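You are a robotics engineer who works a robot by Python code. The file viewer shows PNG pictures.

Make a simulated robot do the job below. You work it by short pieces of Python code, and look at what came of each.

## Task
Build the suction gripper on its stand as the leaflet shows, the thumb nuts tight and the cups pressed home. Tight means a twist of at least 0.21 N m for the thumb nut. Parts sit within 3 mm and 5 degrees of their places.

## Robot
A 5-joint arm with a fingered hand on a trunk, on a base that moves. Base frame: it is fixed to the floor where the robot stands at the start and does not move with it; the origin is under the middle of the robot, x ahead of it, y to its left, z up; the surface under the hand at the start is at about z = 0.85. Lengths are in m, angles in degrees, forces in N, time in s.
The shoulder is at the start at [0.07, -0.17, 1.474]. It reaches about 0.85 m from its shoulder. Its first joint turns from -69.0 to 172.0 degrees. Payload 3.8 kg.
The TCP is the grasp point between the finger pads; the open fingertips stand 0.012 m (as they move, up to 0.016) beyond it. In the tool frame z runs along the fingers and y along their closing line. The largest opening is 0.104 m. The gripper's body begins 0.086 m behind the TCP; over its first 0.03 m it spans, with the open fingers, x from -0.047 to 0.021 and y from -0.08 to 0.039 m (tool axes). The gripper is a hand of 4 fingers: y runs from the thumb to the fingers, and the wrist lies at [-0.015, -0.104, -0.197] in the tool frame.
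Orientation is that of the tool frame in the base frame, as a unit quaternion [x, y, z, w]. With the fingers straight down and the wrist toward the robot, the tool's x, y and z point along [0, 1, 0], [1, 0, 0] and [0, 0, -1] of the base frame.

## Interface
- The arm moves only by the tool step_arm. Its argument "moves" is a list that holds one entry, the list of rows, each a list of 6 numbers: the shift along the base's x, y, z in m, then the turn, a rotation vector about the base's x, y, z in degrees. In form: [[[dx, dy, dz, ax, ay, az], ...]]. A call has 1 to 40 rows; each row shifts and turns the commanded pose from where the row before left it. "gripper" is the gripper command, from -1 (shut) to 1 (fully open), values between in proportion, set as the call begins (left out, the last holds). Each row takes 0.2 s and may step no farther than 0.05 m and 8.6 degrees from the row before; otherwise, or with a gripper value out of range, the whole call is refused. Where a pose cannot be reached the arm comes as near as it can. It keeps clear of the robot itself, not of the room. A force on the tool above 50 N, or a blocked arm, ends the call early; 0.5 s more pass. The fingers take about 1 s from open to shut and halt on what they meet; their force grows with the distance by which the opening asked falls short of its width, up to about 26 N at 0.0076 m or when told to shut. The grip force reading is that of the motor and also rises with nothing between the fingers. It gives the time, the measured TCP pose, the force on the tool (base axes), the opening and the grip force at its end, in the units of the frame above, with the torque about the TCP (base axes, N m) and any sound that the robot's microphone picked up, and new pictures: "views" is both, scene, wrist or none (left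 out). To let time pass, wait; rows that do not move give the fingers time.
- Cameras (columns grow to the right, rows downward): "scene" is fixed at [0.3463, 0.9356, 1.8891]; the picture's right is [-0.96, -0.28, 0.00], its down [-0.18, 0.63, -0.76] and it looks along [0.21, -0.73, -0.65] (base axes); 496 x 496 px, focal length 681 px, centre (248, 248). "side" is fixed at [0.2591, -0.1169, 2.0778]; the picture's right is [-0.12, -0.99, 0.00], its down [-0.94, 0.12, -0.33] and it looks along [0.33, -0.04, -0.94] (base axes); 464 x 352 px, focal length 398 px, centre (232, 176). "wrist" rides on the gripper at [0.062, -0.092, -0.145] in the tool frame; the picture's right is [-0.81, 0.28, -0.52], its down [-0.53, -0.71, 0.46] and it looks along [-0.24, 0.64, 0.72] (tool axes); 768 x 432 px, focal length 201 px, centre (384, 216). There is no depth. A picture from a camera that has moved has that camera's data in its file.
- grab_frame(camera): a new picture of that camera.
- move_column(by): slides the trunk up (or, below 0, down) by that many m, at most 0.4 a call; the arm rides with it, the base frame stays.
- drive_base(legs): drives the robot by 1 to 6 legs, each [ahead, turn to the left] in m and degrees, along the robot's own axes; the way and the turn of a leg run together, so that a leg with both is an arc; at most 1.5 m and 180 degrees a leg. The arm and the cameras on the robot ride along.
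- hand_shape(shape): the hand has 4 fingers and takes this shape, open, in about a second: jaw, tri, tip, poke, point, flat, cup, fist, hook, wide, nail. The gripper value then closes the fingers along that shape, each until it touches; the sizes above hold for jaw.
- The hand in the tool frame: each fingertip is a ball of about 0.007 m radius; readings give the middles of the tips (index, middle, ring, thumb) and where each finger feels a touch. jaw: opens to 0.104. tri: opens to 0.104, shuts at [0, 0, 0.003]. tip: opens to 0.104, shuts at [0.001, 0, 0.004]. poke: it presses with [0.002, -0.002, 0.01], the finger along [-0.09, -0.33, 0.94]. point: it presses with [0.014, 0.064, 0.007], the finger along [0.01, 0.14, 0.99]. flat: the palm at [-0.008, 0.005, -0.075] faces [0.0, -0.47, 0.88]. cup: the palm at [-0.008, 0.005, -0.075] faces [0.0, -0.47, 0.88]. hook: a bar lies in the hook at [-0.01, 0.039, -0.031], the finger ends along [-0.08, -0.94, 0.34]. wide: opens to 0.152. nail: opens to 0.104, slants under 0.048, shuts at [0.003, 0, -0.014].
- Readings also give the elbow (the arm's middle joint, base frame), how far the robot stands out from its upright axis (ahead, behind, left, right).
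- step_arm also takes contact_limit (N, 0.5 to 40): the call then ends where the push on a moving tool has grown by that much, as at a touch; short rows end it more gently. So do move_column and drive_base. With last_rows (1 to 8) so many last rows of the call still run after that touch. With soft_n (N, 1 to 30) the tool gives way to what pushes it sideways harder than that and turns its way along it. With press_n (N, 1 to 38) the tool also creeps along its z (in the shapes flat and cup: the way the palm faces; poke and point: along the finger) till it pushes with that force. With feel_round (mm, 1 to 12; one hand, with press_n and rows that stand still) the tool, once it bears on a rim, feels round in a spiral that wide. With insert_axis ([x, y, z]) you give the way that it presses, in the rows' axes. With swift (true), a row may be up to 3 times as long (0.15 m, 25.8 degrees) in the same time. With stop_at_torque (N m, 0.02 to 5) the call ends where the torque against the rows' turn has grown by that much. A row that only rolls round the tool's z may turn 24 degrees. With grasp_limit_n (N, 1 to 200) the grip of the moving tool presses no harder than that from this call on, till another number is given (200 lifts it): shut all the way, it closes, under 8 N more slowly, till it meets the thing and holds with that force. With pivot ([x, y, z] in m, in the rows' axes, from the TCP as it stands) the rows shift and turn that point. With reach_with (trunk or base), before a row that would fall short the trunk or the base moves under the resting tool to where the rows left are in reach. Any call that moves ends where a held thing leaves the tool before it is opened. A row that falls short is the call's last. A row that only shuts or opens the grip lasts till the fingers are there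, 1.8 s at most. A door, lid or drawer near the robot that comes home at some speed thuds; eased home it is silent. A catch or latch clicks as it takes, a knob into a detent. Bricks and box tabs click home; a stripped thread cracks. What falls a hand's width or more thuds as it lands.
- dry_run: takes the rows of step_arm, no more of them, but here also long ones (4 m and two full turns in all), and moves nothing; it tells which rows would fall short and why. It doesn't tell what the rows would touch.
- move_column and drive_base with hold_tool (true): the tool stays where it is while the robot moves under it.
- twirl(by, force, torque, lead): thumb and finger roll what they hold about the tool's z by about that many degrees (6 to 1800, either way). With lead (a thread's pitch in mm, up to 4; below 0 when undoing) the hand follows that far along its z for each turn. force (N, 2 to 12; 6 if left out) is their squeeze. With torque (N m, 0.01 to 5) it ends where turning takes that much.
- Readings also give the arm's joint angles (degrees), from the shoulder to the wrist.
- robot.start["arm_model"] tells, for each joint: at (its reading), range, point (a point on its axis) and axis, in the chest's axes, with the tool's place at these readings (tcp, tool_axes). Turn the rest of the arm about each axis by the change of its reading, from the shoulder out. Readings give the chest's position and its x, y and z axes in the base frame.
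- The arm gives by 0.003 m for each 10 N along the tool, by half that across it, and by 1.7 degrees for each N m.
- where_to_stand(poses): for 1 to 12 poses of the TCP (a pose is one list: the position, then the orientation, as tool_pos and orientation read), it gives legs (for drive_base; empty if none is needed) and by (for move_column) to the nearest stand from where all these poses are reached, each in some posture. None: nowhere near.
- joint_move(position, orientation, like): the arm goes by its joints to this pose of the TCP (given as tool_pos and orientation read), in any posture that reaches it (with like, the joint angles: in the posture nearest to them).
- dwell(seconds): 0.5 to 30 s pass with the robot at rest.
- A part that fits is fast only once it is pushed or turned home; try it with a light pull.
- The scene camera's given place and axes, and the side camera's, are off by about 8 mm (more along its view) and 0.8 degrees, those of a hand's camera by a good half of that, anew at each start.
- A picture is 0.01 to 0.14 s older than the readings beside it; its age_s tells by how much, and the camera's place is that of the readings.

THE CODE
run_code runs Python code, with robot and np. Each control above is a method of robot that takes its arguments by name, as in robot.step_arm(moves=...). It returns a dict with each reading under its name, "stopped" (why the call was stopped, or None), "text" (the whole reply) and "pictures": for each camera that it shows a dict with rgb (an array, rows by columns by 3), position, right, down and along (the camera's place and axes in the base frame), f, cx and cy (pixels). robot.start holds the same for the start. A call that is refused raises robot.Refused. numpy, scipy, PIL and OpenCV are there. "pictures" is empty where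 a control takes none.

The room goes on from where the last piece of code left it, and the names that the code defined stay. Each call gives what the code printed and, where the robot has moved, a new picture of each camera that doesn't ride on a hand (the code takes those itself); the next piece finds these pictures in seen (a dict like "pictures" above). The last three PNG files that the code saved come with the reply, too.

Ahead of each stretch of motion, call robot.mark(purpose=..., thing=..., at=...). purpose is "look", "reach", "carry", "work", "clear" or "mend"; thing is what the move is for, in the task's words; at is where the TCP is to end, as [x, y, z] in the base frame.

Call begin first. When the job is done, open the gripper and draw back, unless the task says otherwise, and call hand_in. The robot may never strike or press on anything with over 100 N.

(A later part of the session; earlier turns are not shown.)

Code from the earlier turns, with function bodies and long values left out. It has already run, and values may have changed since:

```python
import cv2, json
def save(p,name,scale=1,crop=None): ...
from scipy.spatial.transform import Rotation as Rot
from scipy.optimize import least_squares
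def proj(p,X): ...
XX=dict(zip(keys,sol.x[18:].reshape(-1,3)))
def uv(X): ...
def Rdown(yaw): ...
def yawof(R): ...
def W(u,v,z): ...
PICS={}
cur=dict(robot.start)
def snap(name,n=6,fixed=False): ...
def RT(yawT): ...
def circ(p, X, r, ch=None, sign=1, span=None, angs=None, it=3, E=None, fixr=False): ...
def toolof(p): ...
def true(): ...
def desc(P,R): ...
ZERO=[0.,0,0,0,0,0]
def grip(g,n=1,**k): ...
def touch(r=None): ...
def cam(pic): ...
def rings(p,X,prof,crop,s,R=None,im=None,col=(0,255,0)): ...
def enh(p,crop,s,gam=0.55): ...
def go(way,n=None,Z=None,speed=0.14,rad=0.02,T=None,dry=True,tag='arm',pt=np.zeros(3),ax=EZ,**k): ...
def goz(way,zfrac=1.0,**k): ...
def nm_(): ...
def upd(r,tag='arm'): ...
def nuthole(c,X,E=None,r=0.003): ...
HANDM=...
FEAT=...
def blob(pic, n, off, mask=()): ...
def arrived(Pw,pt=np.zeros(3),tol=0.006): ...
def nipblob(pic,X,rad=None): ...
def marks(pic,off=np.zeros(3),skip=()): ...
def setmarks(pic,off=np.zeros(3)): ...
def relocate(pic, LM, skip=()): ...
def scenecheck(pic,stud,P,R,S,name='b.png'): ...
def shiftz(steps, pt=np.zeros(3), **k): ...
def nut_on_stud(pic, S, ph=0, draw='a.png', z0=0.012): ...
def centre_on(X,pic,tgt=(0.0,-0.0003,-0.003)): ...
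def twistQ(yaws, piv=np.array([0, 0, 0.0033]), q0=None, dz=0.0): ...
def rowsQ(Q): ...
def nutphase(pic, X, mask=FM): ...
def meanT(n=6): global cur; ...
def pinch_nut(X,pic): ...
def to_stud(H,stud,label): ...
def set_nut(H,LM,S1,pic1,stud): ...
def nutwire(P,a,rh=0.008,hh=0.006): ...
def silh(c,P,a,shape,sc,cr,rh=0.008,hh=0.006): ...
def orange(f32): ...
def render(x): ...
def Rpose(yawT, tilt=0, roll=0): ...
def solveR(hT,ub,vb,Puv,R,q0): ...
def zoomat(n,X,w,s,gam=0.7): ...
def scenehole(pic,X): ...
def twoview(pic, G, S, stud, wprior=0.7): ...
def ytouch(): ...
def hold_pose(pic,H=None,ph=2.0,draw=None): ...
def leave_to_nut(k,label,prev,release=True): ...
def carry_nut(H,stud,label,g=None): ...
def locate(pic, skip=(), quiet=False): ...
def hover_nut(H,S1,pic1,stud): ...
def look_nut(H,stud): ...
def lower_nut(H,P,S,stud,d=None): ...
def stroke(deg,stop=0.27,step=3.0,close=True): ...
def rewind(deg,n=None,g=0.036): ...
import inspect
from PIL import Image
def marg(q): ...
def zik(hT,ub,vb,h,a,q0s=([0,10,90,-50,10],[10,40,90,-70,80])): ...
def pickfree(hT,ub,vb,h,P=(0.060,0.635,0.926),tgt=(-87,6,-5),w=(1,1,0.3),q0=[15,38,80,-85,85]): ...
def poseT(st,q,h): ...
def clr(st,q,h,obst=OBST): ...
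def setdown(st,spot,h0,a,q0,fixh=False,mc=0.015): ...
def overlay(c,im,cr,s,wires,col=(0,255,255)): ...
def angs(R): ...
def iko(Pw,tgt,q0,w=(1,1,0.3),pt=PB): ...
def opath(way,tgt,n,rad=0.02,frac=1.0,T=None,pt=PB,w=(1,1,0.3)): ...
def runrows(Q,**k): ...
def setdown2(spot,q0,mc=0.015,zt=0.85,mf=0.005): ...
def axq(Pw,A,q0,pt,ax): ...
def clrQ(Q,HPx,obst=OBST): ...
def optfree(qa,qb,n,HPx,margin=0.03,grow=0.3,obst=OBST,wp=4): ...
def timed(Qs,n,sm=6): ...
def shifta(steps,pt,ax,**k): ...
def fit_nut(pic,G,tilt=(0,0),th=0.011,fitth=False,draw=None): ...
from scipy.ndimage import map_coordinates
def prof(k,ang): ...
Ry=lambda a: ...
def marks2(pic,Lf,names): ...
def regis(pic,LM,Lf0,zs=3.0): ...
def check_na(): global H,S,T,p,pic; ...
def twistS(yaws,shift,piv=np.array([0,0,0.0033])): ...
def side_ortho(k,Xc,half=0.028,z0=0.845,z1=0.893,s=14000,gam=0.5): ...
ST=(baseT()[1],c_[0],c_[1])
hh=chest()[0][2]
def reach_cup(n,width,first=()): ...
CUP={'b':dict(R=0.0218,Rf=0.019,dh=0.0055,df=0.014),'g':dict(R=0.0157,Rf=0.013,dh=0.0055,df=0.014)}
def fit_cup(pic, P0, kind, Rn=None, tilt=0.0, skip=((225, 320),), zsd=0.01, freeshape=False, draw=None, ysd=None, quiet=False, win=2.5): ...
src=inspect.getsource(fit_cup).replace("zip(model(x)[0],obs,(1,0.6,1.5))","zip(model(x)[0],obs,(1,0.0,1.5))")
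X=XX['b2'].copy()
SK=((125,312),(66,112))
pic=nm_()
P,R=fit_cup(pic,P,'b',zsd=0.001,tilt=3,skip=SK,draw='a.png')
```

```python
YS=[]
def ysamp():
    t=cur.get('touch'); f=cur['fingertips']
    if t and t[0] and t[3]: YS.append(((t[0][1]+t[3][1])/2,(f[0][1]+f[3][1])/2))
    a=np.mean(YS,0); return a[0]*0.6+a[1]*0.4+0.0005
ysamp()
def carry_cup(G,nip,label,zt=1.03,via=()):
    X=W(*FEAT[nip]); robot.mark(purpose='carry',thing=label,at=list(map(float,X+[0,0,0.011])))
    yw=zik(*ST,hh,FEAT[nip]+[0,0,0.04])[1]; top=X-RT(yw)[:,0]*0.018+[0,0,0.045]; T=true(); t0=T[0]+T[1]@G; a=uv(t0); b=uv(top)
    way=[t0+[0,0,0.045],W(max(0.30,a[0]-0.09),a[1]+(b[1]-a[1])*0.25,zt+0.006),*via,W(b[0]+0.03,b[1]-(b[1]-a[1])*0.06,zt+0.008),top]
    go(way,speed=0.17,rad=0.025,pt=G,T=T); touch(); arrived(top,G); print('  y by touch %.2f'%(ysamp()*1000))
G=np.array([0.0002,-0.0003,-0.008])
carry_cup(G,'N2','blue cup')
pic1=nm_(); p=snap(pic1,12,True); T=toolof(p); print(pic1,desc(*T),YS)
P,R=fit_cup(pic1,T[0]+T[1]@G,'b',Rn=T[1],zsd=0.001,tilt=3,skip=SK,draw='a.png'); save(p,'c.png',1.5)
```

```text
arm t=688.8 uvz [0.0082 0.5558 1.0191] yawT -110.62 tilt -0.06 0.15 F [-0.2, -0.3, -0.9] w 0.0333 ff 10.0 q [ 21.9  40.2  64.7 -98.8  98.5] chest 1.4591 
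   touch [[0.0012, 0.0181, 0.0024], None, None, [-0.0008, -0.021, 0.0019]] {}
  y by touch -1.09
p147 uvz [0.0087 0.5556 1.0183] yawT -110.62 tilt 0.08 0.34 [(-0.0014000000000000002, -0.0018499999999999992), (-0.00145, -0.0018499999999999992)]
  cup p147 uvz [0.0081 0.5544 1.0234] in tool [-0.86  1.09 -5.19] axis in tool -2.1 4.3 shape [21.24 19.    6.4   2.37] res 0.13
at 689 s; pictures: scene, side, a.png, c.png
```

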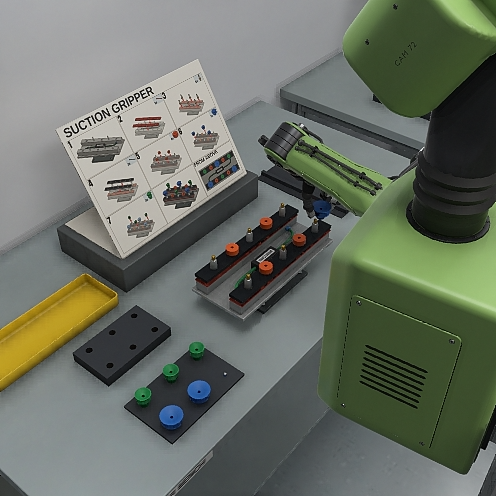

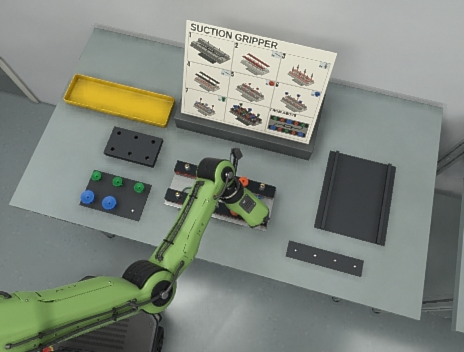

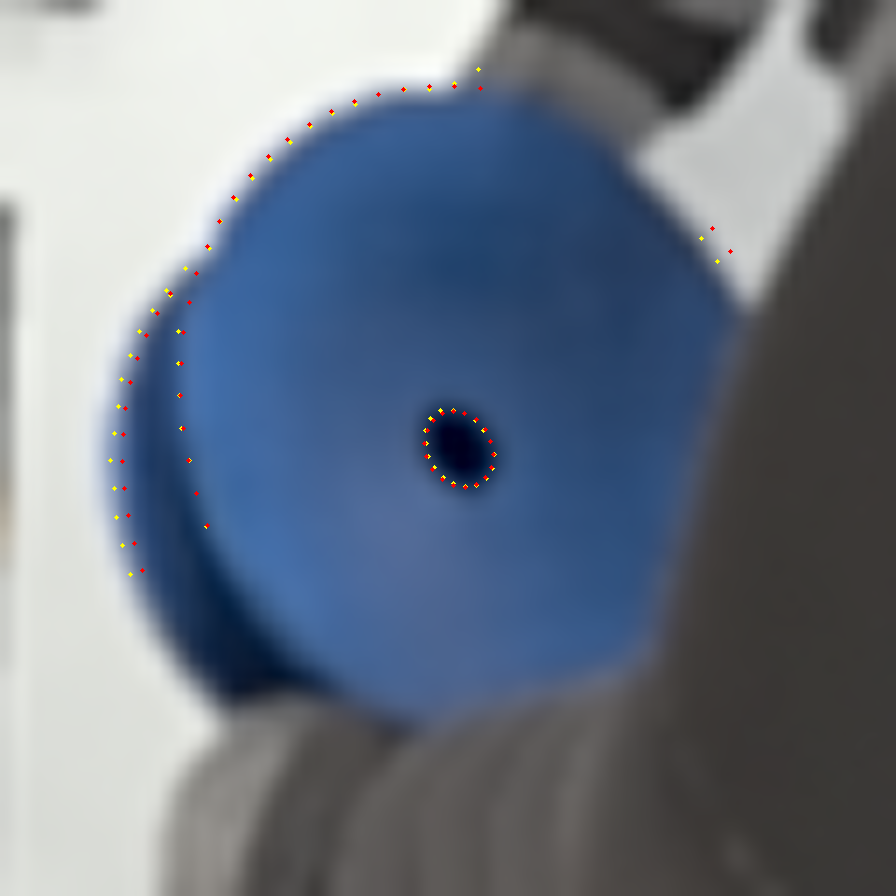

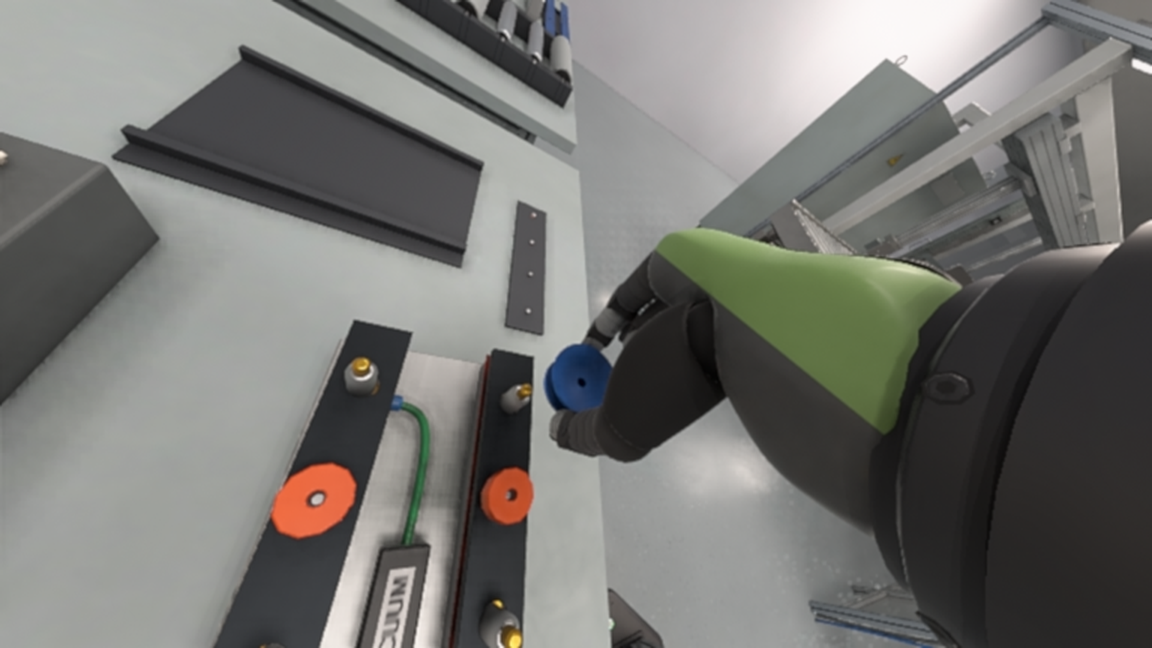

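```python
def cuphole(pic,G,kind='b'):
    p=PICS[pic]; c=cam(pic); Pt,Rt=toolof(p); X=Pt+Rt@(G+[0,0,CUP[kind]['dh']])
    for _ in range(3): X,rr,e=circ(c,X,0.0026,ch=[0,1,1],span=0.0022,E=Rt[:,:2].T)
    return proj(c,X)[0],Rt.T@(X-Pt),rr,e
for k in ('p145','p146','p147'): print(k,cuphole(k,G))
cr=(355,220,415,285); Image.fromarray(np.hstack([enh(PICS[k],cr,11,0.7) for k in ('p146','p147')])).save('a.png')
X=W(*FEAT['N2']); cs=cam('sc'); q=proj(cs,X)[0]; cr=(int(q[0])-22,int(q[1])-26,int(q[0])+22,int(q[1])+18); a=enh(p['sc'],cr,20,0.7)
b=rings(cs,X,[(0.00375,-0.002),(0.007,-0.015),(0.007,-0.032)],cr,20,im=a.copy(),col=(255,0,0)); Image.fromarray(np.hstack([a,b])).save('b.png')
Lf=locate(pic1); c=cam(pic1); ims=[]
for n in ('N2','F2','N1','Nb'):
    X0=Lf(W(*FEAT[n])); qq=proj(c,X0)[0]; cr=(int(qq[0])-20,min(432-36,int(qq[1])-16),int(qq[0])+14,min(432,int(qq[1])+20)); ims.append(rings(c,X0,[(0.00375,-0.002),(0.007,-0.015),(0.007,-0.032)] if n[1]!='b' else [(0.003,0.0082)],cr,14,im=enh(p,cr,14,0.7)))
Image.fromarray(np.vstack([np.hstack(ims[:2]),np.hstack(ims[2:])])).save('c.png')
```

```text
p145 (array([387.7997, 255.7863]), array([-0.    , -0.0008, -0.0016]), np.float64(0.002507929798836327), np.float64(0.0364872236994873))
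p146 (array([387.74  , 255.1497]), array([ 0.0002, -0.0003, -0.0016]), np.float64(0.002506545151880391), np.float64(0.044357937411081565))
p147 (array([387.8123, 255.0287]), array([ 0.0002, -0.0001, -0.0016]), np.float64(0.0023369560642415013), np.float64(0.047648438423014215))
  locate {'Fb': [-0.03, -0.06], 'Nb': [0.03, 0.04]} off [-2.01  0.03 -0.24] yaw 0.00
at 689 s; pictures: a.png, b.png, c.png
```

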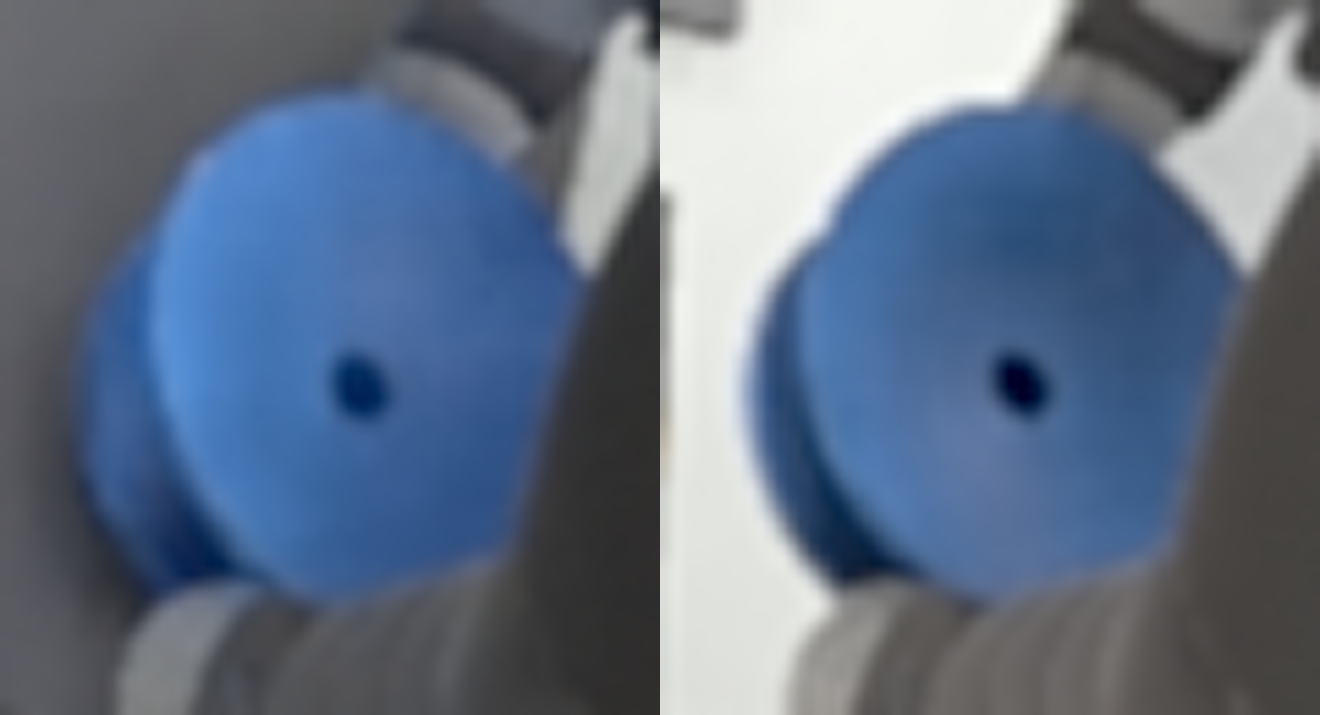

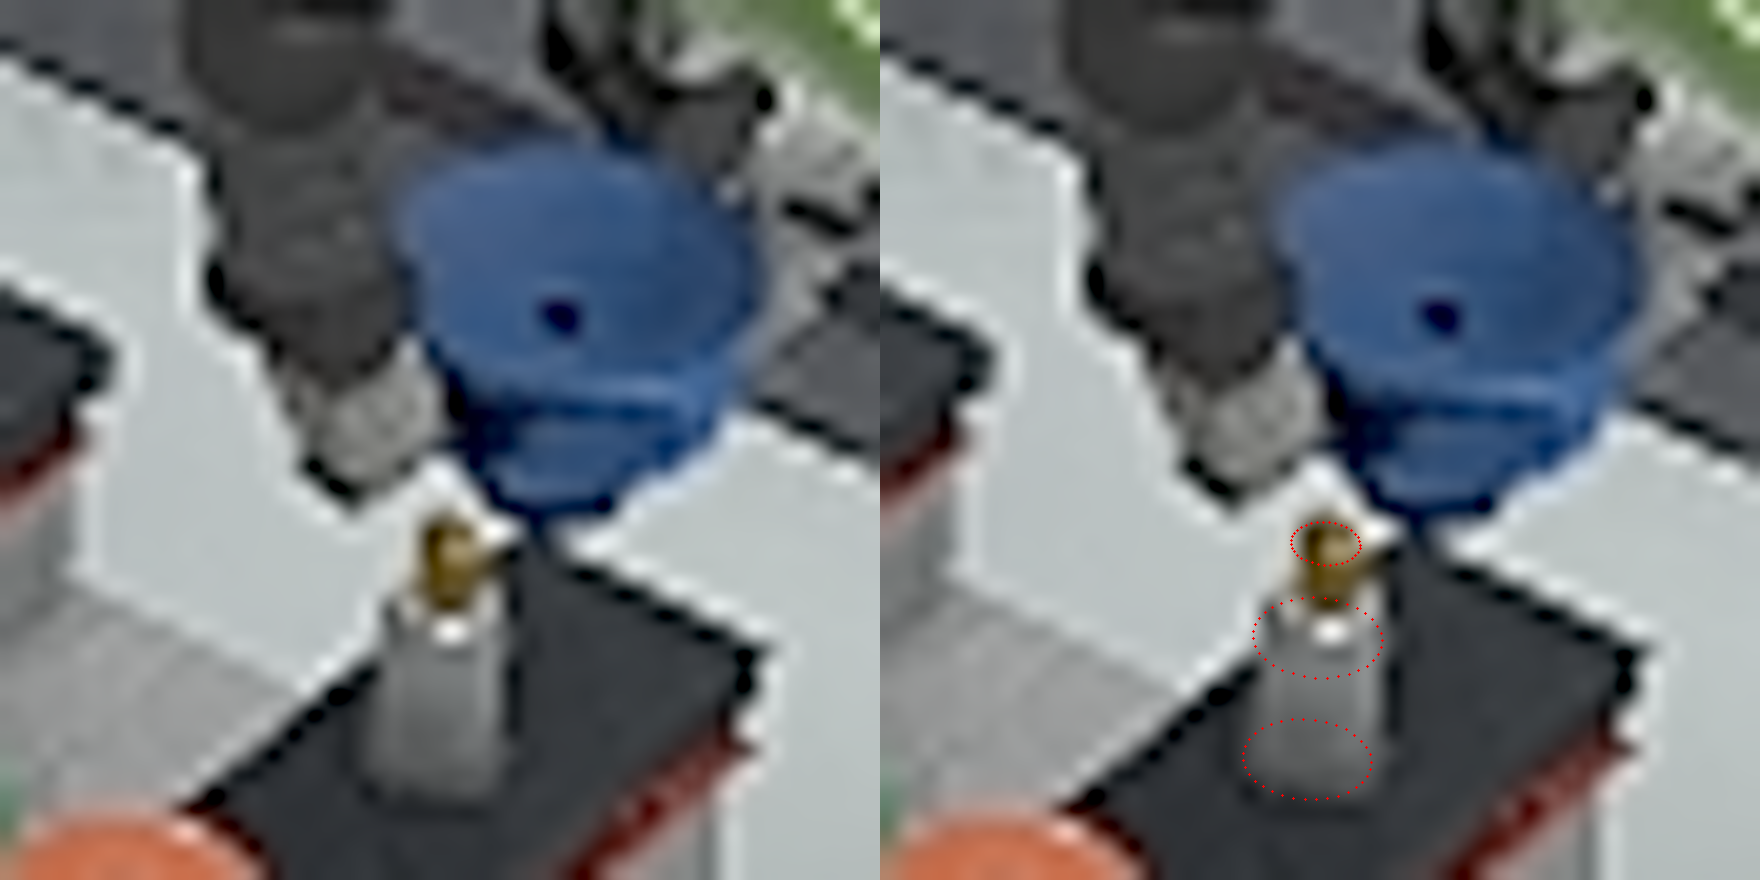

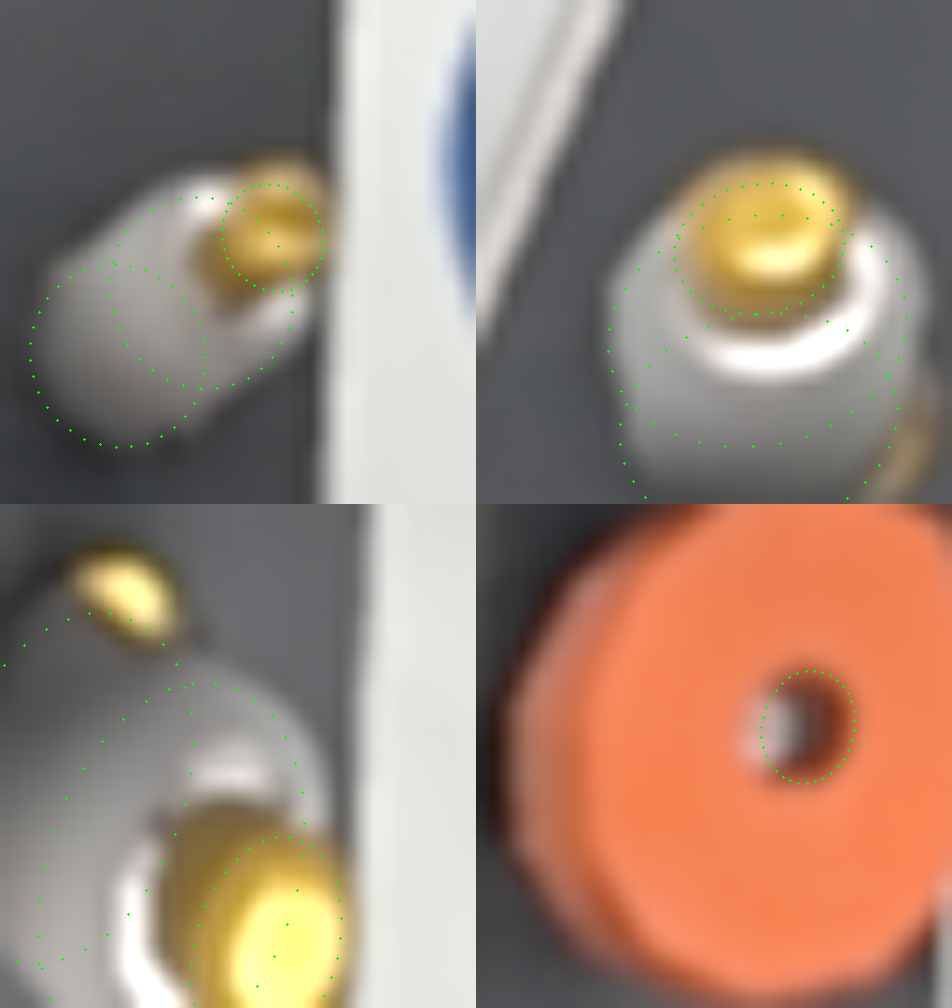

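```python
def tube_off(pic,Xt,rr=0.0073,z0=-0.029,z1=-0.016):
    # sideways offset (m) of the steel tube's axis from the upright through Xt, across the line of sight
    p=PICS[pic] ; c=cam(pic); d=Xt-c['position']; dh=np.r_[d[:2],0]; hd=np.linalg.norm(dh)
    if hd<0.035: return None
    e=np.cross(dh/hd,[0,0,1.]); s=np.linspace(-0.0115,0.0115,93); zs=np.linspace(z0,z1,7)
    Xg=Xt+s[None,:,None]*e+zs[:,None,None]*np.array([0,0,1.]); q=proj(c,Xg.reshape(-1,3)).reshape(7,93,2)
    if ((Xg.reshape(-1,3)-c['position'])@c['along']).min()<0.04 or q.min()<2 or q[...,0].max()>765 or q[...,1].max()>429: return None
    if max(cv2.pointPolygonTest(np.array(HANDM,np.float32),(float(a[0]),float(a[1])),True) for a in q[[0,0,-1,-1],[0,-1,0,-1]])>-3: return None
    g=map_coordinates(p['f32'].mean(-1),[q[...,1]-0.5,q[...,0]-0.5],order=3); return e,s,g
names6=['F0','F1','F2','N0','N1','N2']; OBS=[]
for k,pp in PICS.items():
    if not(k[0]=='p' and k[1:].isdigit() and int(k[1:])>=93): continue
    kk=int(k[1:]); P_,R_=toolof(pp); u_=uv(P_)
    if not(u_[2]>0.92 and -0.02<u_[0]<0.3): continue
    c=cam(k); ob={}
    on={'Fa':kk>=103,'Fb':kk>=118,'Nb':kk>=124,'Na':kk>=144}
    for n in ('Fa','Fb','Na','Nb'):
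        X0=W(*FEAT[n])
        if np.linalg.norm((X0-P_)[:2])<0.008: continue
        if on[n]:
            X0[2]=0.9665; q=proj(c,X0)[0]
            if not(12<q[0]<756 and 12<q[1]<420) or (X0-c['position'])@c['along']<0.04 or cv2.pointPolygonTest(np.array(HANDM,np.float32),(float(q[0]),float(q[1])),True)>-6: continue
            X=X0
            for _ in range(3): X,rr,e=nuthole(c,X)
            if e<0.15 and 0.0024<rr<0.0034 and np.linalg.norm(X-X0)<0.004: ob[n+'n']=proj(c,X)[0]
        else:
            b=blob(k,n,np.zeros(3))
            if b is not None and b[1]<0.3: ob[n]=proj(c,b[0])[0]
    for n in names6:
        X=W(*FEAT[n])-[0,0,0.002]; q=nipblob(k,X)
        if q is not None and np.linalg.norm(q-proj(c,X)[0])<0.004*201/((X-c['position'])@c['along'])+1: ob[n]=q
    if len(ob)>=4: OBS.append((k,c,ob))
print(len(OBS),{n:sum(n in o[2] for o in OBS) for n in names6})
m_=W(0.12,0.617,0.96)
def unp(x):
    Lm={n:W(*FEAT[n])+W(x[2*i],x[2*i+1],x[12])/1000 for i,n in enumerate(names6)}
    for n in ('Fa','Fb','Na','Nb'): Lm[n]=W(*FEAT[n]); Lm[n+'n']=Lm[n]+[0,0,0.0082+x[13]/1000]
    return Lm
def fb(x):
    Lm=unp(x); r=[x[:12]/1.0*0.3]
    for j,(k,c,ob) in enumerate(OBS):
        y=x[14+6*j:20+6*j]; P=np.array([Lm[n] for n in ob]); Pm=(P-m_)@Rot.from_rotvec(y[3:]*1e-3).as_matrix().T+m_+y[:3]/1000
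        sc=np.array([np.hypot(0.2,0.2*201/((a-c['position'])@c['along'])/1000*np.linalg.norm(a-c['position'])/((a-c['position'])@c['along'])) for a in P])
        r+=[((proj(c,Pm)-np.array(list(ob.values())))/sc[:,None]).ravel(),y[:3]/1.5,y[3:]/1.5]
    return np.concatenate(r)
so=least_squares(fb,np.zeros(14+6*len(OBS)),loss='soft_l1'); x=so.x; sd=np.sqrt(np.diag(np.linalg.inv(so.jac.T@so.jac)))
for i,n in enumerate(names6): print(n,x[2*i:2*i+2].round(2),sd[2*i:2*i+2].round(2))
print('blob z',x[12].round(2),sd[12].round(2),'nut',x[13].round(2),np.median(np.abs(so.fun))); LMB=unp(x)
```

```text
36 {'F0': 31, 'F1': 28, 'F2': 6, 'N0': 25, 'N1': 21, 'N2': 5}
F0 [0.44 0.42] [0.11 0.11]
F1 [ 0.2  -0.32] [0.08 0.1 ]
F2 [-1.08 -0.47] [0.26 0.17]
N0 [-0.46 -0.27] [0.12 0.09]
N1 [-0.57 -0.63] [0.11 0.11]
N2 [-0.78 -0.47] [0.25 0.17]
blob z -2.77 0.15 nut 0.51 0.3005381061841613
at 689 s; pictures: none, as the robot has not moved
```

```python
NIP={n:LMB[n]+[0,0,0.0035] for n in names6}; ONCUP={}
def regis2(pic,skip=(),quiet=False):
    c=cam(pic); mk=lambda x,P:(P-m_)@Rot.from_rotvec(x[3:6]*1e-3).as_matrix().T+m_+x[:3]/1000; x=np.zeros(6)
    def vis(X,m=6):
        q=proj(c,X)[0]; return 12<q[0]<756 and 12<q[1]<420 and (X-c['position'])@c['along']>0.04 and cv2.pointPolygonTest(np.array(HANDM,np.float32),(float(q[0]),float(q[1])),True)<-m
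    for it in range(2):
        ob={}; Lm={}
        for n in ('Fa','Fb','Na','Nb'):
            X0=LMB[n+'n']; X=mk(x,X0[None])[0]
            if n in skip or not vis(X): continue
            X1=X
            for _ in range(3): X,rr,e=nuthole(c,X)
            if e<0.15 and 0.0023<rr<0.0034 and np.linalg.norm(X-X1)<0.004: ob[n]=proj(c,X)[0]; Lm[n]=X0
        for n in names6:
            if n in skip: continue
            if n in ONCUP:
                X0=ONCUP[n]; X=mk(x,X0[None])[0]; X1=X
                if not vis(X): continue
                for _ in range(3): X,rr,e=circ(c,X,0.0026,ch=[0,1,1],span=0.0022)
                if e<0.15 and 0.0019<rr<0.0031 and np.linalg.norm(X-X1)<0.004: ob[n]=proj(c,X)[0]; Lm[n]=X0
            else:
                X=mk(x,LMB[n][None])[0]; q=nipblob(pic,X)
                if q is not None and np.linalg.norm(q-proj(c,X)[0])<0.004*201/((X-c['position'])@c['along'])+1: ob[n]=q; Lm[n]=LMB[n]
        P=np.array(list(Lm.values())); O=np.array(list(ob.values())); dz=(P-c['position'])@c['along']
        sc=np.hypot(0.15,0.2*0.201/dz*np.linalg.norm(P-c['position'],axis=1)/dz)*np.array([0.7 if n[1] in 'ab' else 1.2 for n in ob])
        s=least_squares(lambda x:np.r_[((proj(c,mk(x,P))-O)/sc[:,None]).ravel(),x[:3]/2.0,x[3:6]/1.5],x,loss='soft_l1'); x=s.x
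    if not quiet: print('  regis',dict(zip(ob,(s.fun[:-6].reshape(-1,2)*sc[:,None]).round(2).tolist())),'off',uv(x[:3]).round(2),'sd',np.sqrt(np.diag(np.linalg.inv(s.jac.T@s.jac)))[:3].round(2))
    return lambda X:mk(x,X[None])[0]
cs=cam('sc')
SO={n:scenehole('p144',LMB[n+'n'])-proj(cs,LMB[n+'n'])[0] for n in ('Fa','Fb','Na','Nb')}; print(SO); SOFF=np.mean(list(SO.values()),0)
def scene_cuphole(pic,X):
    im=PICS[pic]['sc']['f32']; q=proj(cs,X)[0]+SOFF; yy,xx=np.mgrid[0:496,0:496]+0.5; g=im[...,1]*0.6+im[...,2]*0.2+im[...,0]*0.2
    for _ in range(4):
        rr=np.hypot(xx-q[0],(yy-q[1])*1.3); bg=np.median(g[(rr>2.2)&(rr<3.4)]); w=np.clip(bg-g-4,0,None)*(rr<2.3); q=np.array([(w*xx).sum(),(w*yy).sum()])/w.sum()
    return q-SOFF,w.sum()
def cup_twoview(pic,Lf,G,kind):
    p=PICS[pic]; c=cam(pic); Pt,Rt=toolof(p); q,Gh,rr,e=cuphole(pic,G,kind); X=Pt+Rt@Gh; d=X-c['position']; d/=np.linalg.norm(d); o=Lf(X)-X
    qs,wt=scene_cuphole(pic,X-o); s=least_squares(lambda t:(proj(cs,X-o+d*t[0]/1000)[0]-qs),[0.]); X2=X+d*s.x[0]/1000; G2=Rt.T@(X2-Pt)-[0,0,CUP[kind]['dh']]
    print('  two views: lip in tool',(G2*1000).round(2),'res',s.fun.round(2),'px/mm',s.jac.ravel().round(2),'wt %.0f'%wt); return G2
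Lf=regis2(pic1); G2=cup_twoview(pic1,Lf,G,'b'); print(uv(Lf(NIP['N2'])))
```

```text
{'Fa': array([0.1093, 0.4246]), 'Fb': array([-0.0615,  0.5059]), 'Na': array([-0.0828,  0.5232]), 'Nb': array([-0.0871,  0.5315])}
  regis {'Fb': [-0.2, -0.01], 'Nb': [-0.1, 0.0], 'F2': [0.58, 0.13], 'N2': [0.3, -0.05]} off [-2.02  0.11 -0.88] sd [0.18 0.13 0.49]
  two views: lip in tool [ 0.56 -0.7  -8.91] res [ 0.1  -0.08] px/mm [0.27 0.32] wt 121
[0.0026 0.5717 0.9803]
at 689 s; pictures: none, as the robot has not moved
```

```python
CH=0.029; G=np.array([0.00062,-0.00085,-0.009])
def look_cup(nip,G,kind,sc=True):
    global pic,p,T,Lf
    pic=nm_(); p=snap(pic,12,True); T=toolof(p); Lf=regis2(pic,skip=(nip,)); S=Lf(NIP[nip]); q,Gh,rr,e=cuphole(pic,G,kind); c=cam(pic); o=T[1].T@(c['position']-T[0]); d=Gh-o
    Gn=o+d*(G[1]-o[1])/d[1]-[0,0,CUP[kind]['dh']]; B=T[0]+T[1]@(Gn+[0,0,CH]); print('  hole px',q.round(2),'lip in tool',(Gn*1000).round(2),'neck - nipple top',(uv(B-S)*1000).round(2),'lip z %.4f'%((T[0]+T[1]@Gn-S+NIP[nip])[2]))
    if sc:
        G2=cup_twoview(pic,Lf,Gn,kind); B2=T[0]+T[1]@(G2+[0,0,CH]); print('  two views: neck - nipple top',(uv(B2-S)*1000).round(2))
    X=NIP[nip]; qq=proj(cs,X)[0]; cr=(int(qq[0])-20,int(qq[1])-26,int(qq[0])+20,int(qq[1])+14); a=enh(p['sc'],cr,18,0.7)
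    cr2=(345,215,425,295); Image.fromarray(np.hstack([a,enh(p,cr2,9,0.7)])).save('a.png')
    return Gn,B,S
def hover_cup(S1,G,pic1):
    goz([S1+[0,0,0.012],S1+[0,0,0.004]],zfrac=0.7,n=5,rad=0.004,T=toolof(PICS[pic1]),pt=G+[0,0,CH]); touch(); print('  y by touch %.2f'%(ysamp()*1000))
hover_cup(Lf(NIP['N2']),G,pic1); G,B,S=look_cup('N2',G,'b')
```

```text
arm t=690.2 uvz [-0.      0.571   1.0043] yawT -99.71 tilt 0.08 -0.14 F [0.3, -0.5, -0.4] w 0.0323 ff 10.3 q [ 21.3  40.1  62.3 -89.5  90.1] chest 1.4591 
   touch [[0.0001, 0.019, 0.0039], None, None, [-0.0002, -0.0196, 0.0017]] {}
  y by touch -0.74
  regis {'Fb': [-0.13, -0.17], 'Nb': [0.05, 0.04], 'F2': [0.09, 0.24]} off [-1.65 -0.44 -0.61] sd [0.17 0.14 0.49]
  hole px [388.2  254.07] lip in tool [  1.3   -0.85 -10.7 ] neck - nipple top [-1.12  0.67  5.42] lip z 1.0157
  two views: lip in tool [ 0.35  0.49 -8.6 ] res [-0.02  0.02] px/mm [0.26 0.28] wt 83
  two views: neck - nipple top [-2.28 -0.49  3.32]
at 690 s; pictures: scene, side, a.png
```

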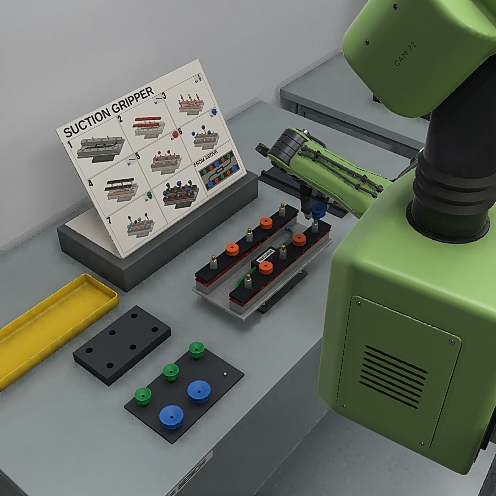

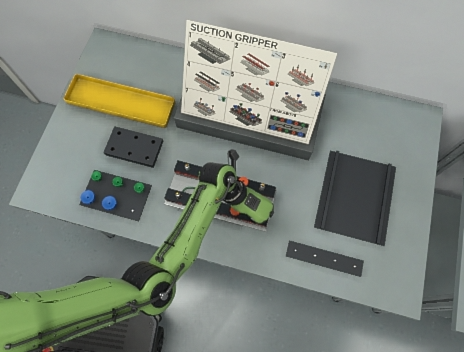

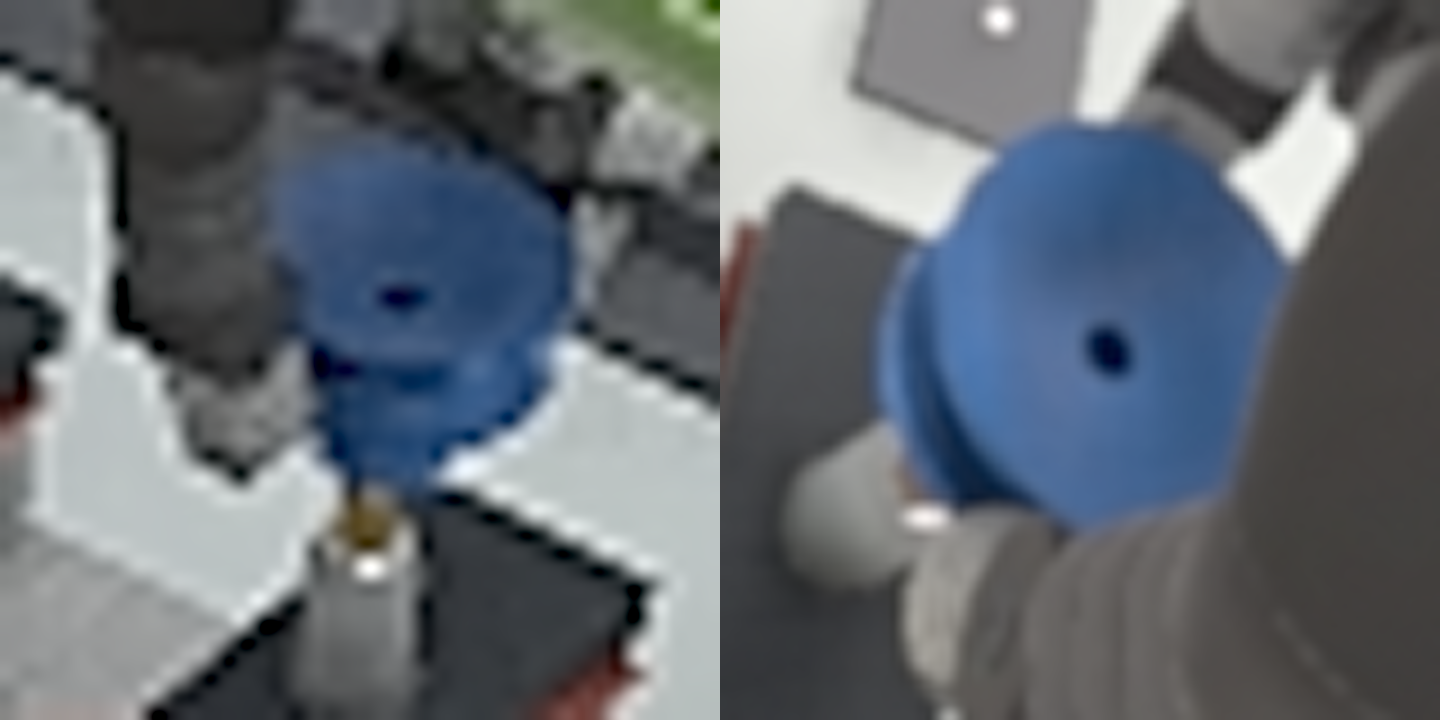

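```python
exec(inspect.getsource(look_cup).replace("Gn=o+d*(G[1]-o[1])/d[1]-[0,0,CUP[kind]['dh']]","Gn=Gh-[0,0,CUP[kind]['dh']]"))
G=np.array([0.00045,0.0003,-0.0088])
shiftz([(2.1,0.35,-0.8)],pt=G+[0,0,CH]); touch(); G,B,S=look_cup('N2',G,'b')
```

```text
shift t=690.8 uvz [0.003  0.5717 1.0038] yawT -99.12 tilt 0.08 -0.14 F [-0.9, 0.1, -0.1] w 0.0316 ff 9.8 q [ 21.2  40.   62.7 -89.4  89.8] chest 1.4591 
   touch [[-0.0003, 0.0186, 0.0036], None, None, [0.0, -0.0201, 0.0011]] {}
  regis {'Fb': [-0.21, -0.09], 'Nb': [0.06, -0.04], 'F2': [0.14, 0.34]} off [-0.36 -1.54 -0.57] sd [0.18 0.13 0.53]
  hole px [388.02 254.03] lip in tool [ 0.6  0.3 -8.8] neck - nipple top [-0.29  0.5   3.04] lip z 1.0133
  two views: lip in tool [ 0.56  0.36 -8.72] res [ 0.06 -0.05] px/mm [0.26 0.28] wt 111
  two views: neck - nipple top [-0.34  0.46  2.95]
at 691 s; pictures: scene, side, a.png
```

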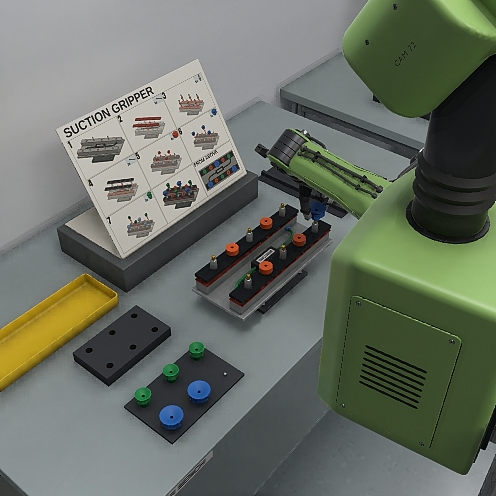

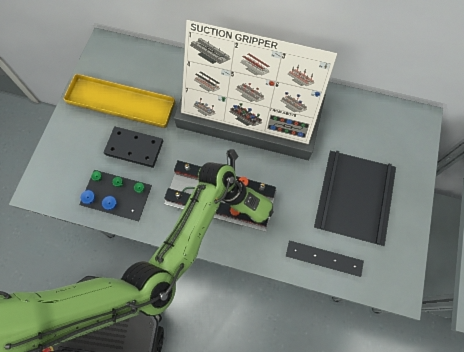

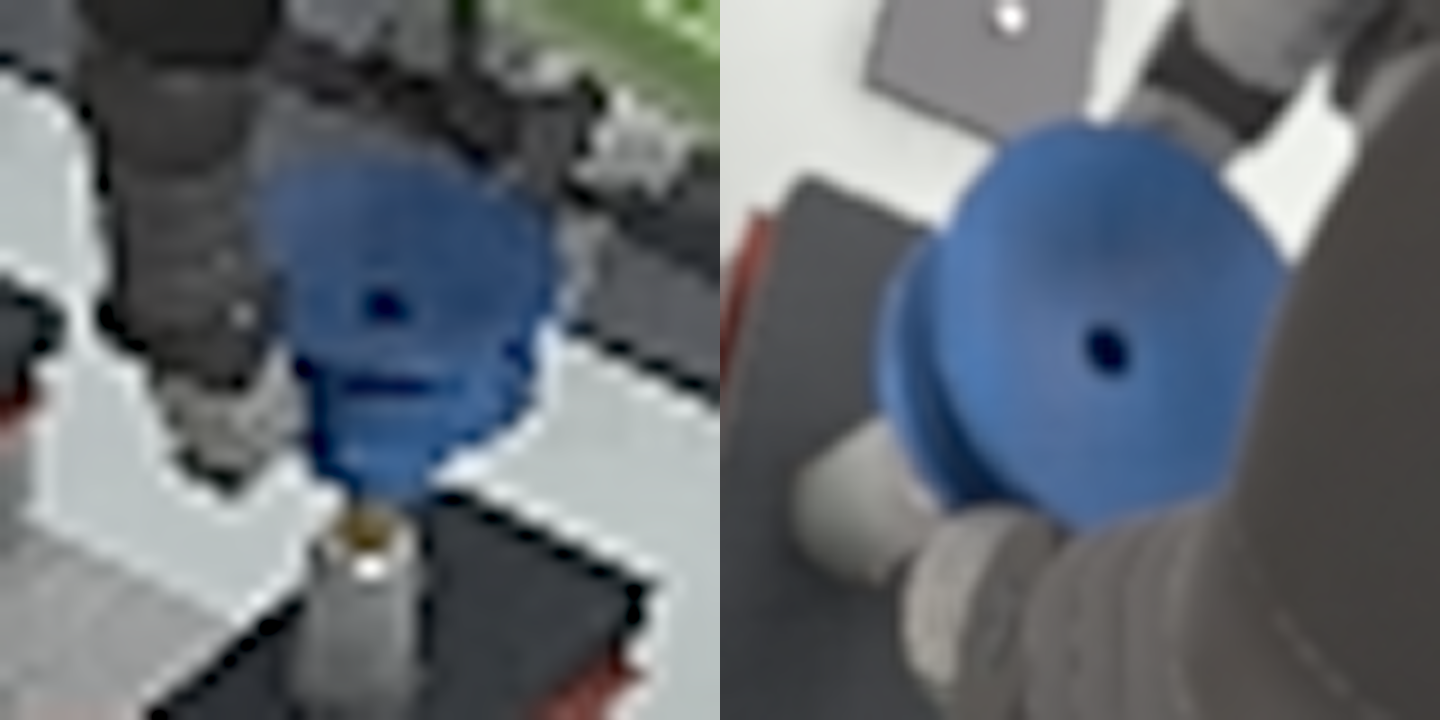

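```python
def lower_cup(G,B,S,lim=5,depth=13.0):
    d=uv(S-B)*1000
    r=shiftz([(d[0],d[1],-1.0)]+[(d[0],d[1],z) for z in np.linspace(-2.5,d[2]-depth,9)],pt=G+[0,0,CH],contact_limit=lim); touch(); return r
r=lower_cup(G,B,S); G,B,S=look_cup('N2',G,'b')
```

```text
shift t=693.1 uvz [0.0016 0.5709 0.9908] yawT -95.43 tilt 0.11 -0.03 F [0.2, -1.4, 3.6] w 0.0286 ff 10.0 q [ 19.7  39.6  62.2 -85.5  88. ] chest 1.4592 
   >> heard: snap
   touch [[-0.0011, 0.0194, 0.0038], None, None, [0.0001, -0.0188, 0.0023]] {'heard': 'snap'}
  regis {'Fb': [-0.13, -0.25], 'Nb': [0.02, 0.07], 'F2': [0.17, 0.23]} off [-1.7  -0.15 -1.06] sd [0.17 0.15 0.45]
  hole px [389.16 253.4 ] lip in tool [-0.23  1.42 -8.8 ] neck - nipple top [ -0.63  -0.52 -10.26] lip z 1.0000
  two views: lip in tool [ 0.08  0.98 -9.48] res [-0.2   0.19] px/mm [0.25 0.26] wt 39
  two views: neck - nipple top [-0.23 -0.18 -9.58]
at 693 s; pictures: scene, side, a.png
```

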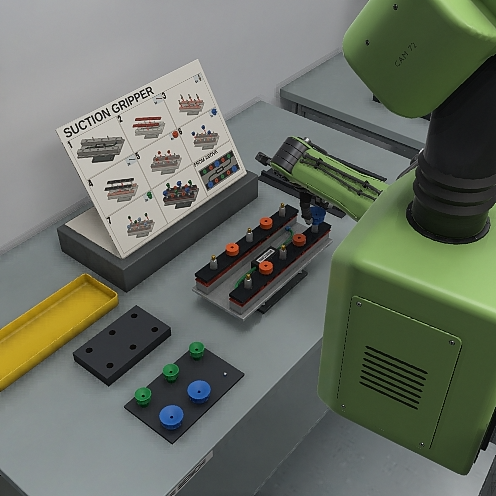

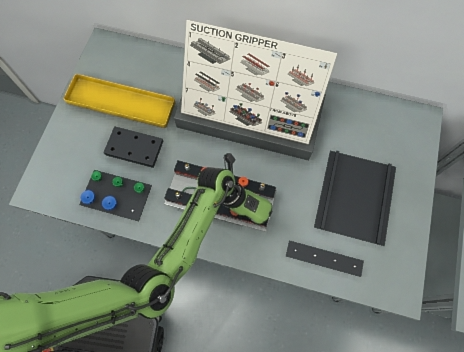

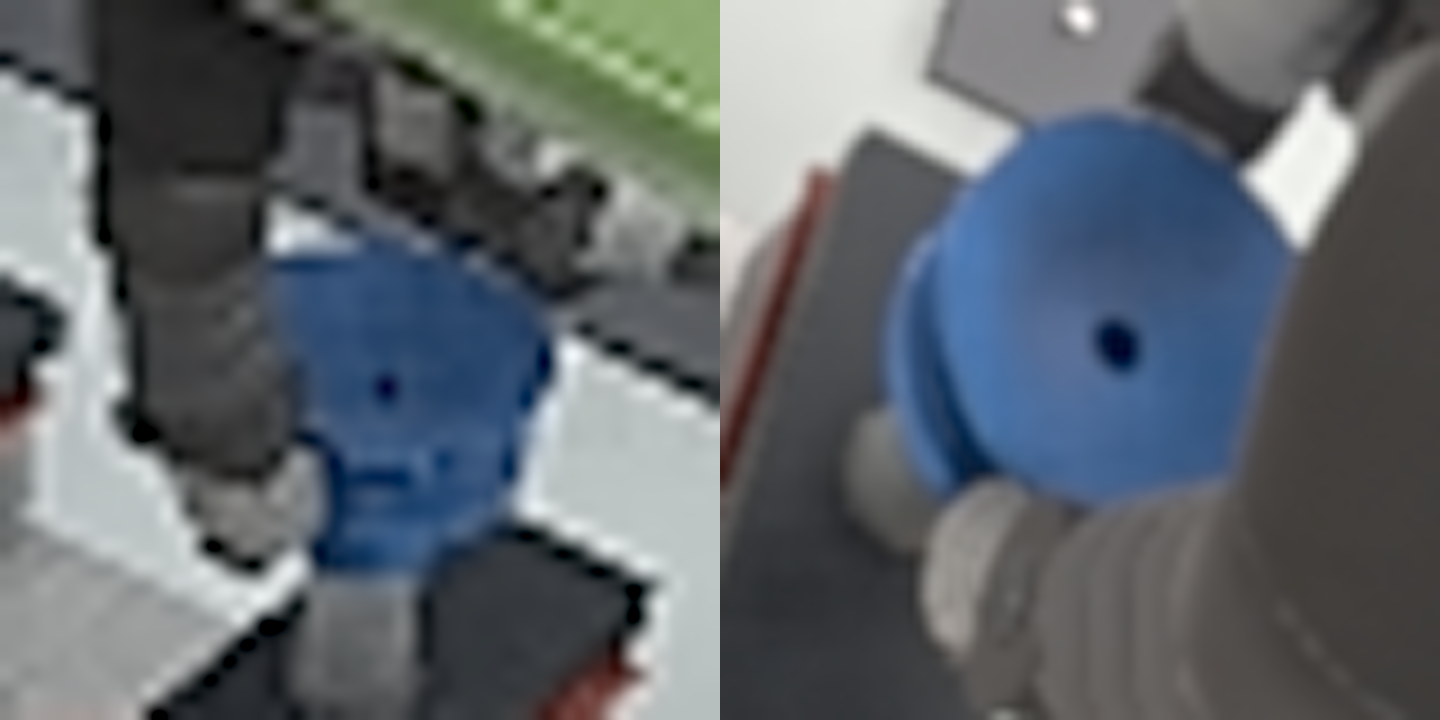

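```python
robot.mark(purpose='work',thing='blue cup',at=list(map(float,NIP['N2']+[0,0,0.010])))
r=upd(robot.step_arm(moves=[[ZERO]*5],press_n=10,grasp_limit_n=14),'press'); touch(); G1,B,S=look_cup('N2',G,'b')
```

```text
press t=694.4 uvz [0.0039 0.5711 0.9883] yawT -95.43 tilt 0.19 -0.17 F [0.6, -1.0, 8.9] w 0.0282 ff 13.6 q [ 19.9  39.5  61.5 -84.9  87.9] chest 1.4588 
   >> mean force: [0.89, -1.28, 7.51]
   touch [[0.0, 0.0175, 0.003], None, None, [0.0001, -0.0185, 0.0023]] {}
  regis {'Fb': [-0.15, -0.18], 'Nb': [0.0, 0.06], 'F2': [0.28, 0.15]} off [-1.25 -1.15 -1.16] sd [0.17 0.14 0.43]
  hole px [389.84 253.03] lip in tool [-0.73  2.07 -8.8 ] neck - nipple top [ -1.28  -1.31 -11.66] lip z 0.9986
  two views: lip in tool [  0.2    0.76 -10.82] res [-0.25  0.24] px/mm [0.26 0.26] wt 35
  two views: neck - nipple top [-0.07 -0.27 -9.63]
at 694 s; pictures: scene, side, a.png
```

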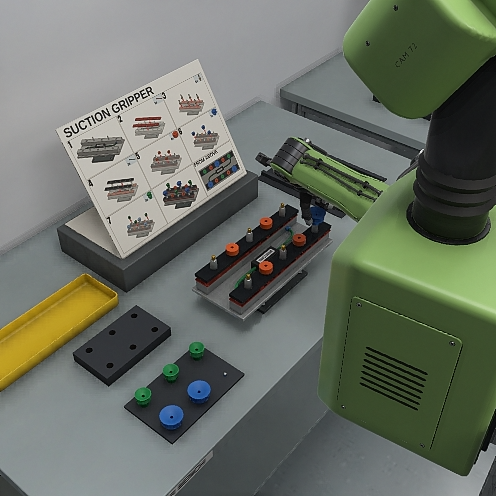

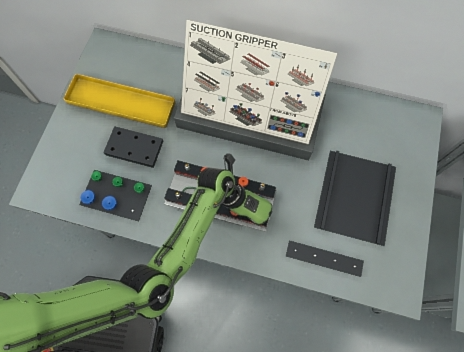

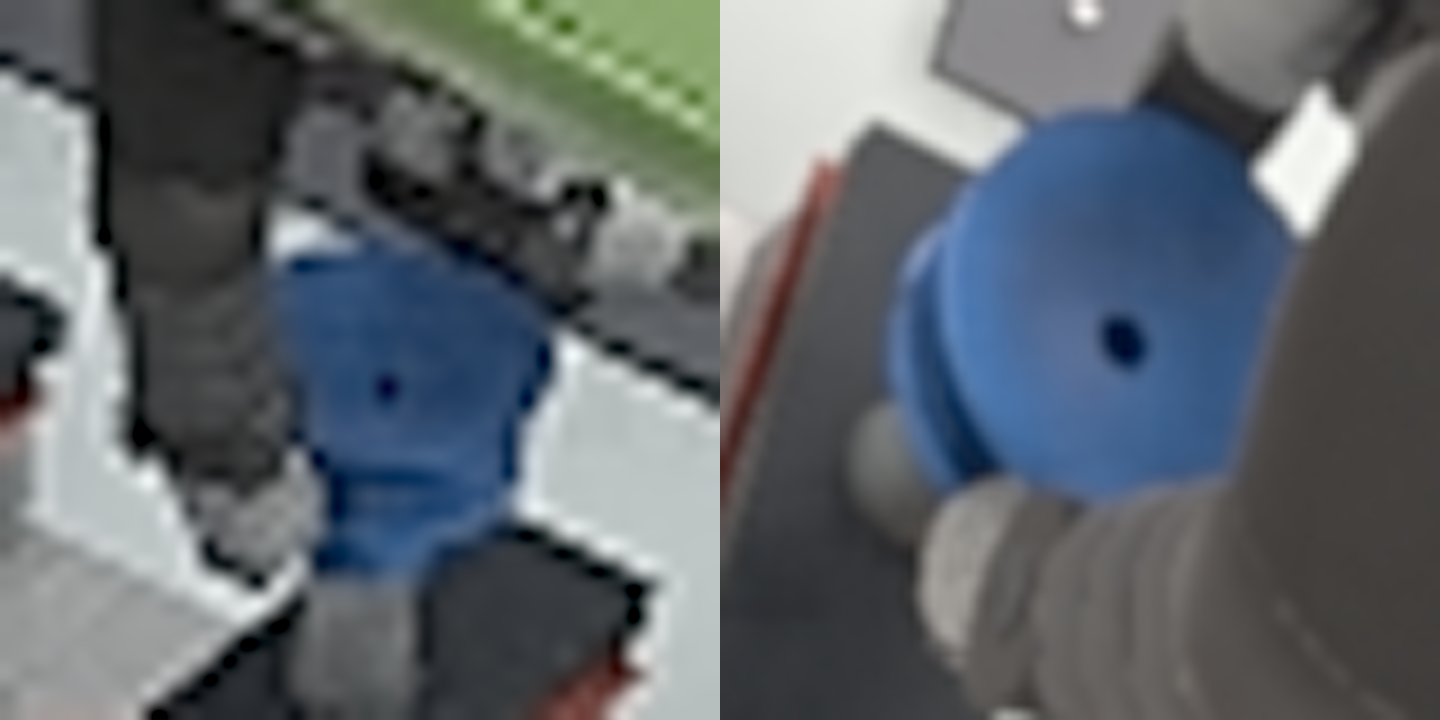

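```python
r=shiftz([(0,0,2),(0,0,4),(0,0,5.5)],pt=G+[0,0,CH],contact_limit=12); touch(); r=upd(robot.dwell(seconds=0.5),'dwell'); G1,B,S=look_cup('N2',G,'b')
```

```text
shift t=695.4 uvz [0.0014 0.5716 0.9905] yawT -96.51 tilt 0.05 -0.25 F [0.7, -0.1, 1.4] w 0.0278 ff 14.2 q [ 20.   39.5  61.8 -86.   88.7] chest 1.4597 
   touch [[-0.0001, 0.0182, 0.0042], None, None, [0.0003, -0.0195, 0.0017]] {}
dwell t=695.9 uvz [0.0014 0.5715 0.9906] yawT -96.51 tilt 0.05 -0.25 F [0.6, -0.8, 0.5] w 0.0277 ff 14.6 q [ 20.1  39.5  61.7 -85.9  88.7] chest 1.4598 
   >> mean force: [1.32, -0.57, 0.13]
  regis {'Nb': [0.01, 0.03], 'F2': [-0.04, -0.08]} off [-1.19 -1.16 -1.9 ] sd [0.25 0.17 0.55]
  hole px [389.31 253.56] lip in tool [-0.4   1.35 -8.8 ] neck - nipple top [ -0.84  -1.22 -11.57] lip z 0.9987
  two views: lip in tool [  0.42   0.19 -10.6 ] res [-0.4   0.38] px/mm [0.26 0.27] wt 36
  two views: neck - nipple top [ 0.21 -0.27 -9.76]
at 696 s; pictures: scene, side, a.png
```

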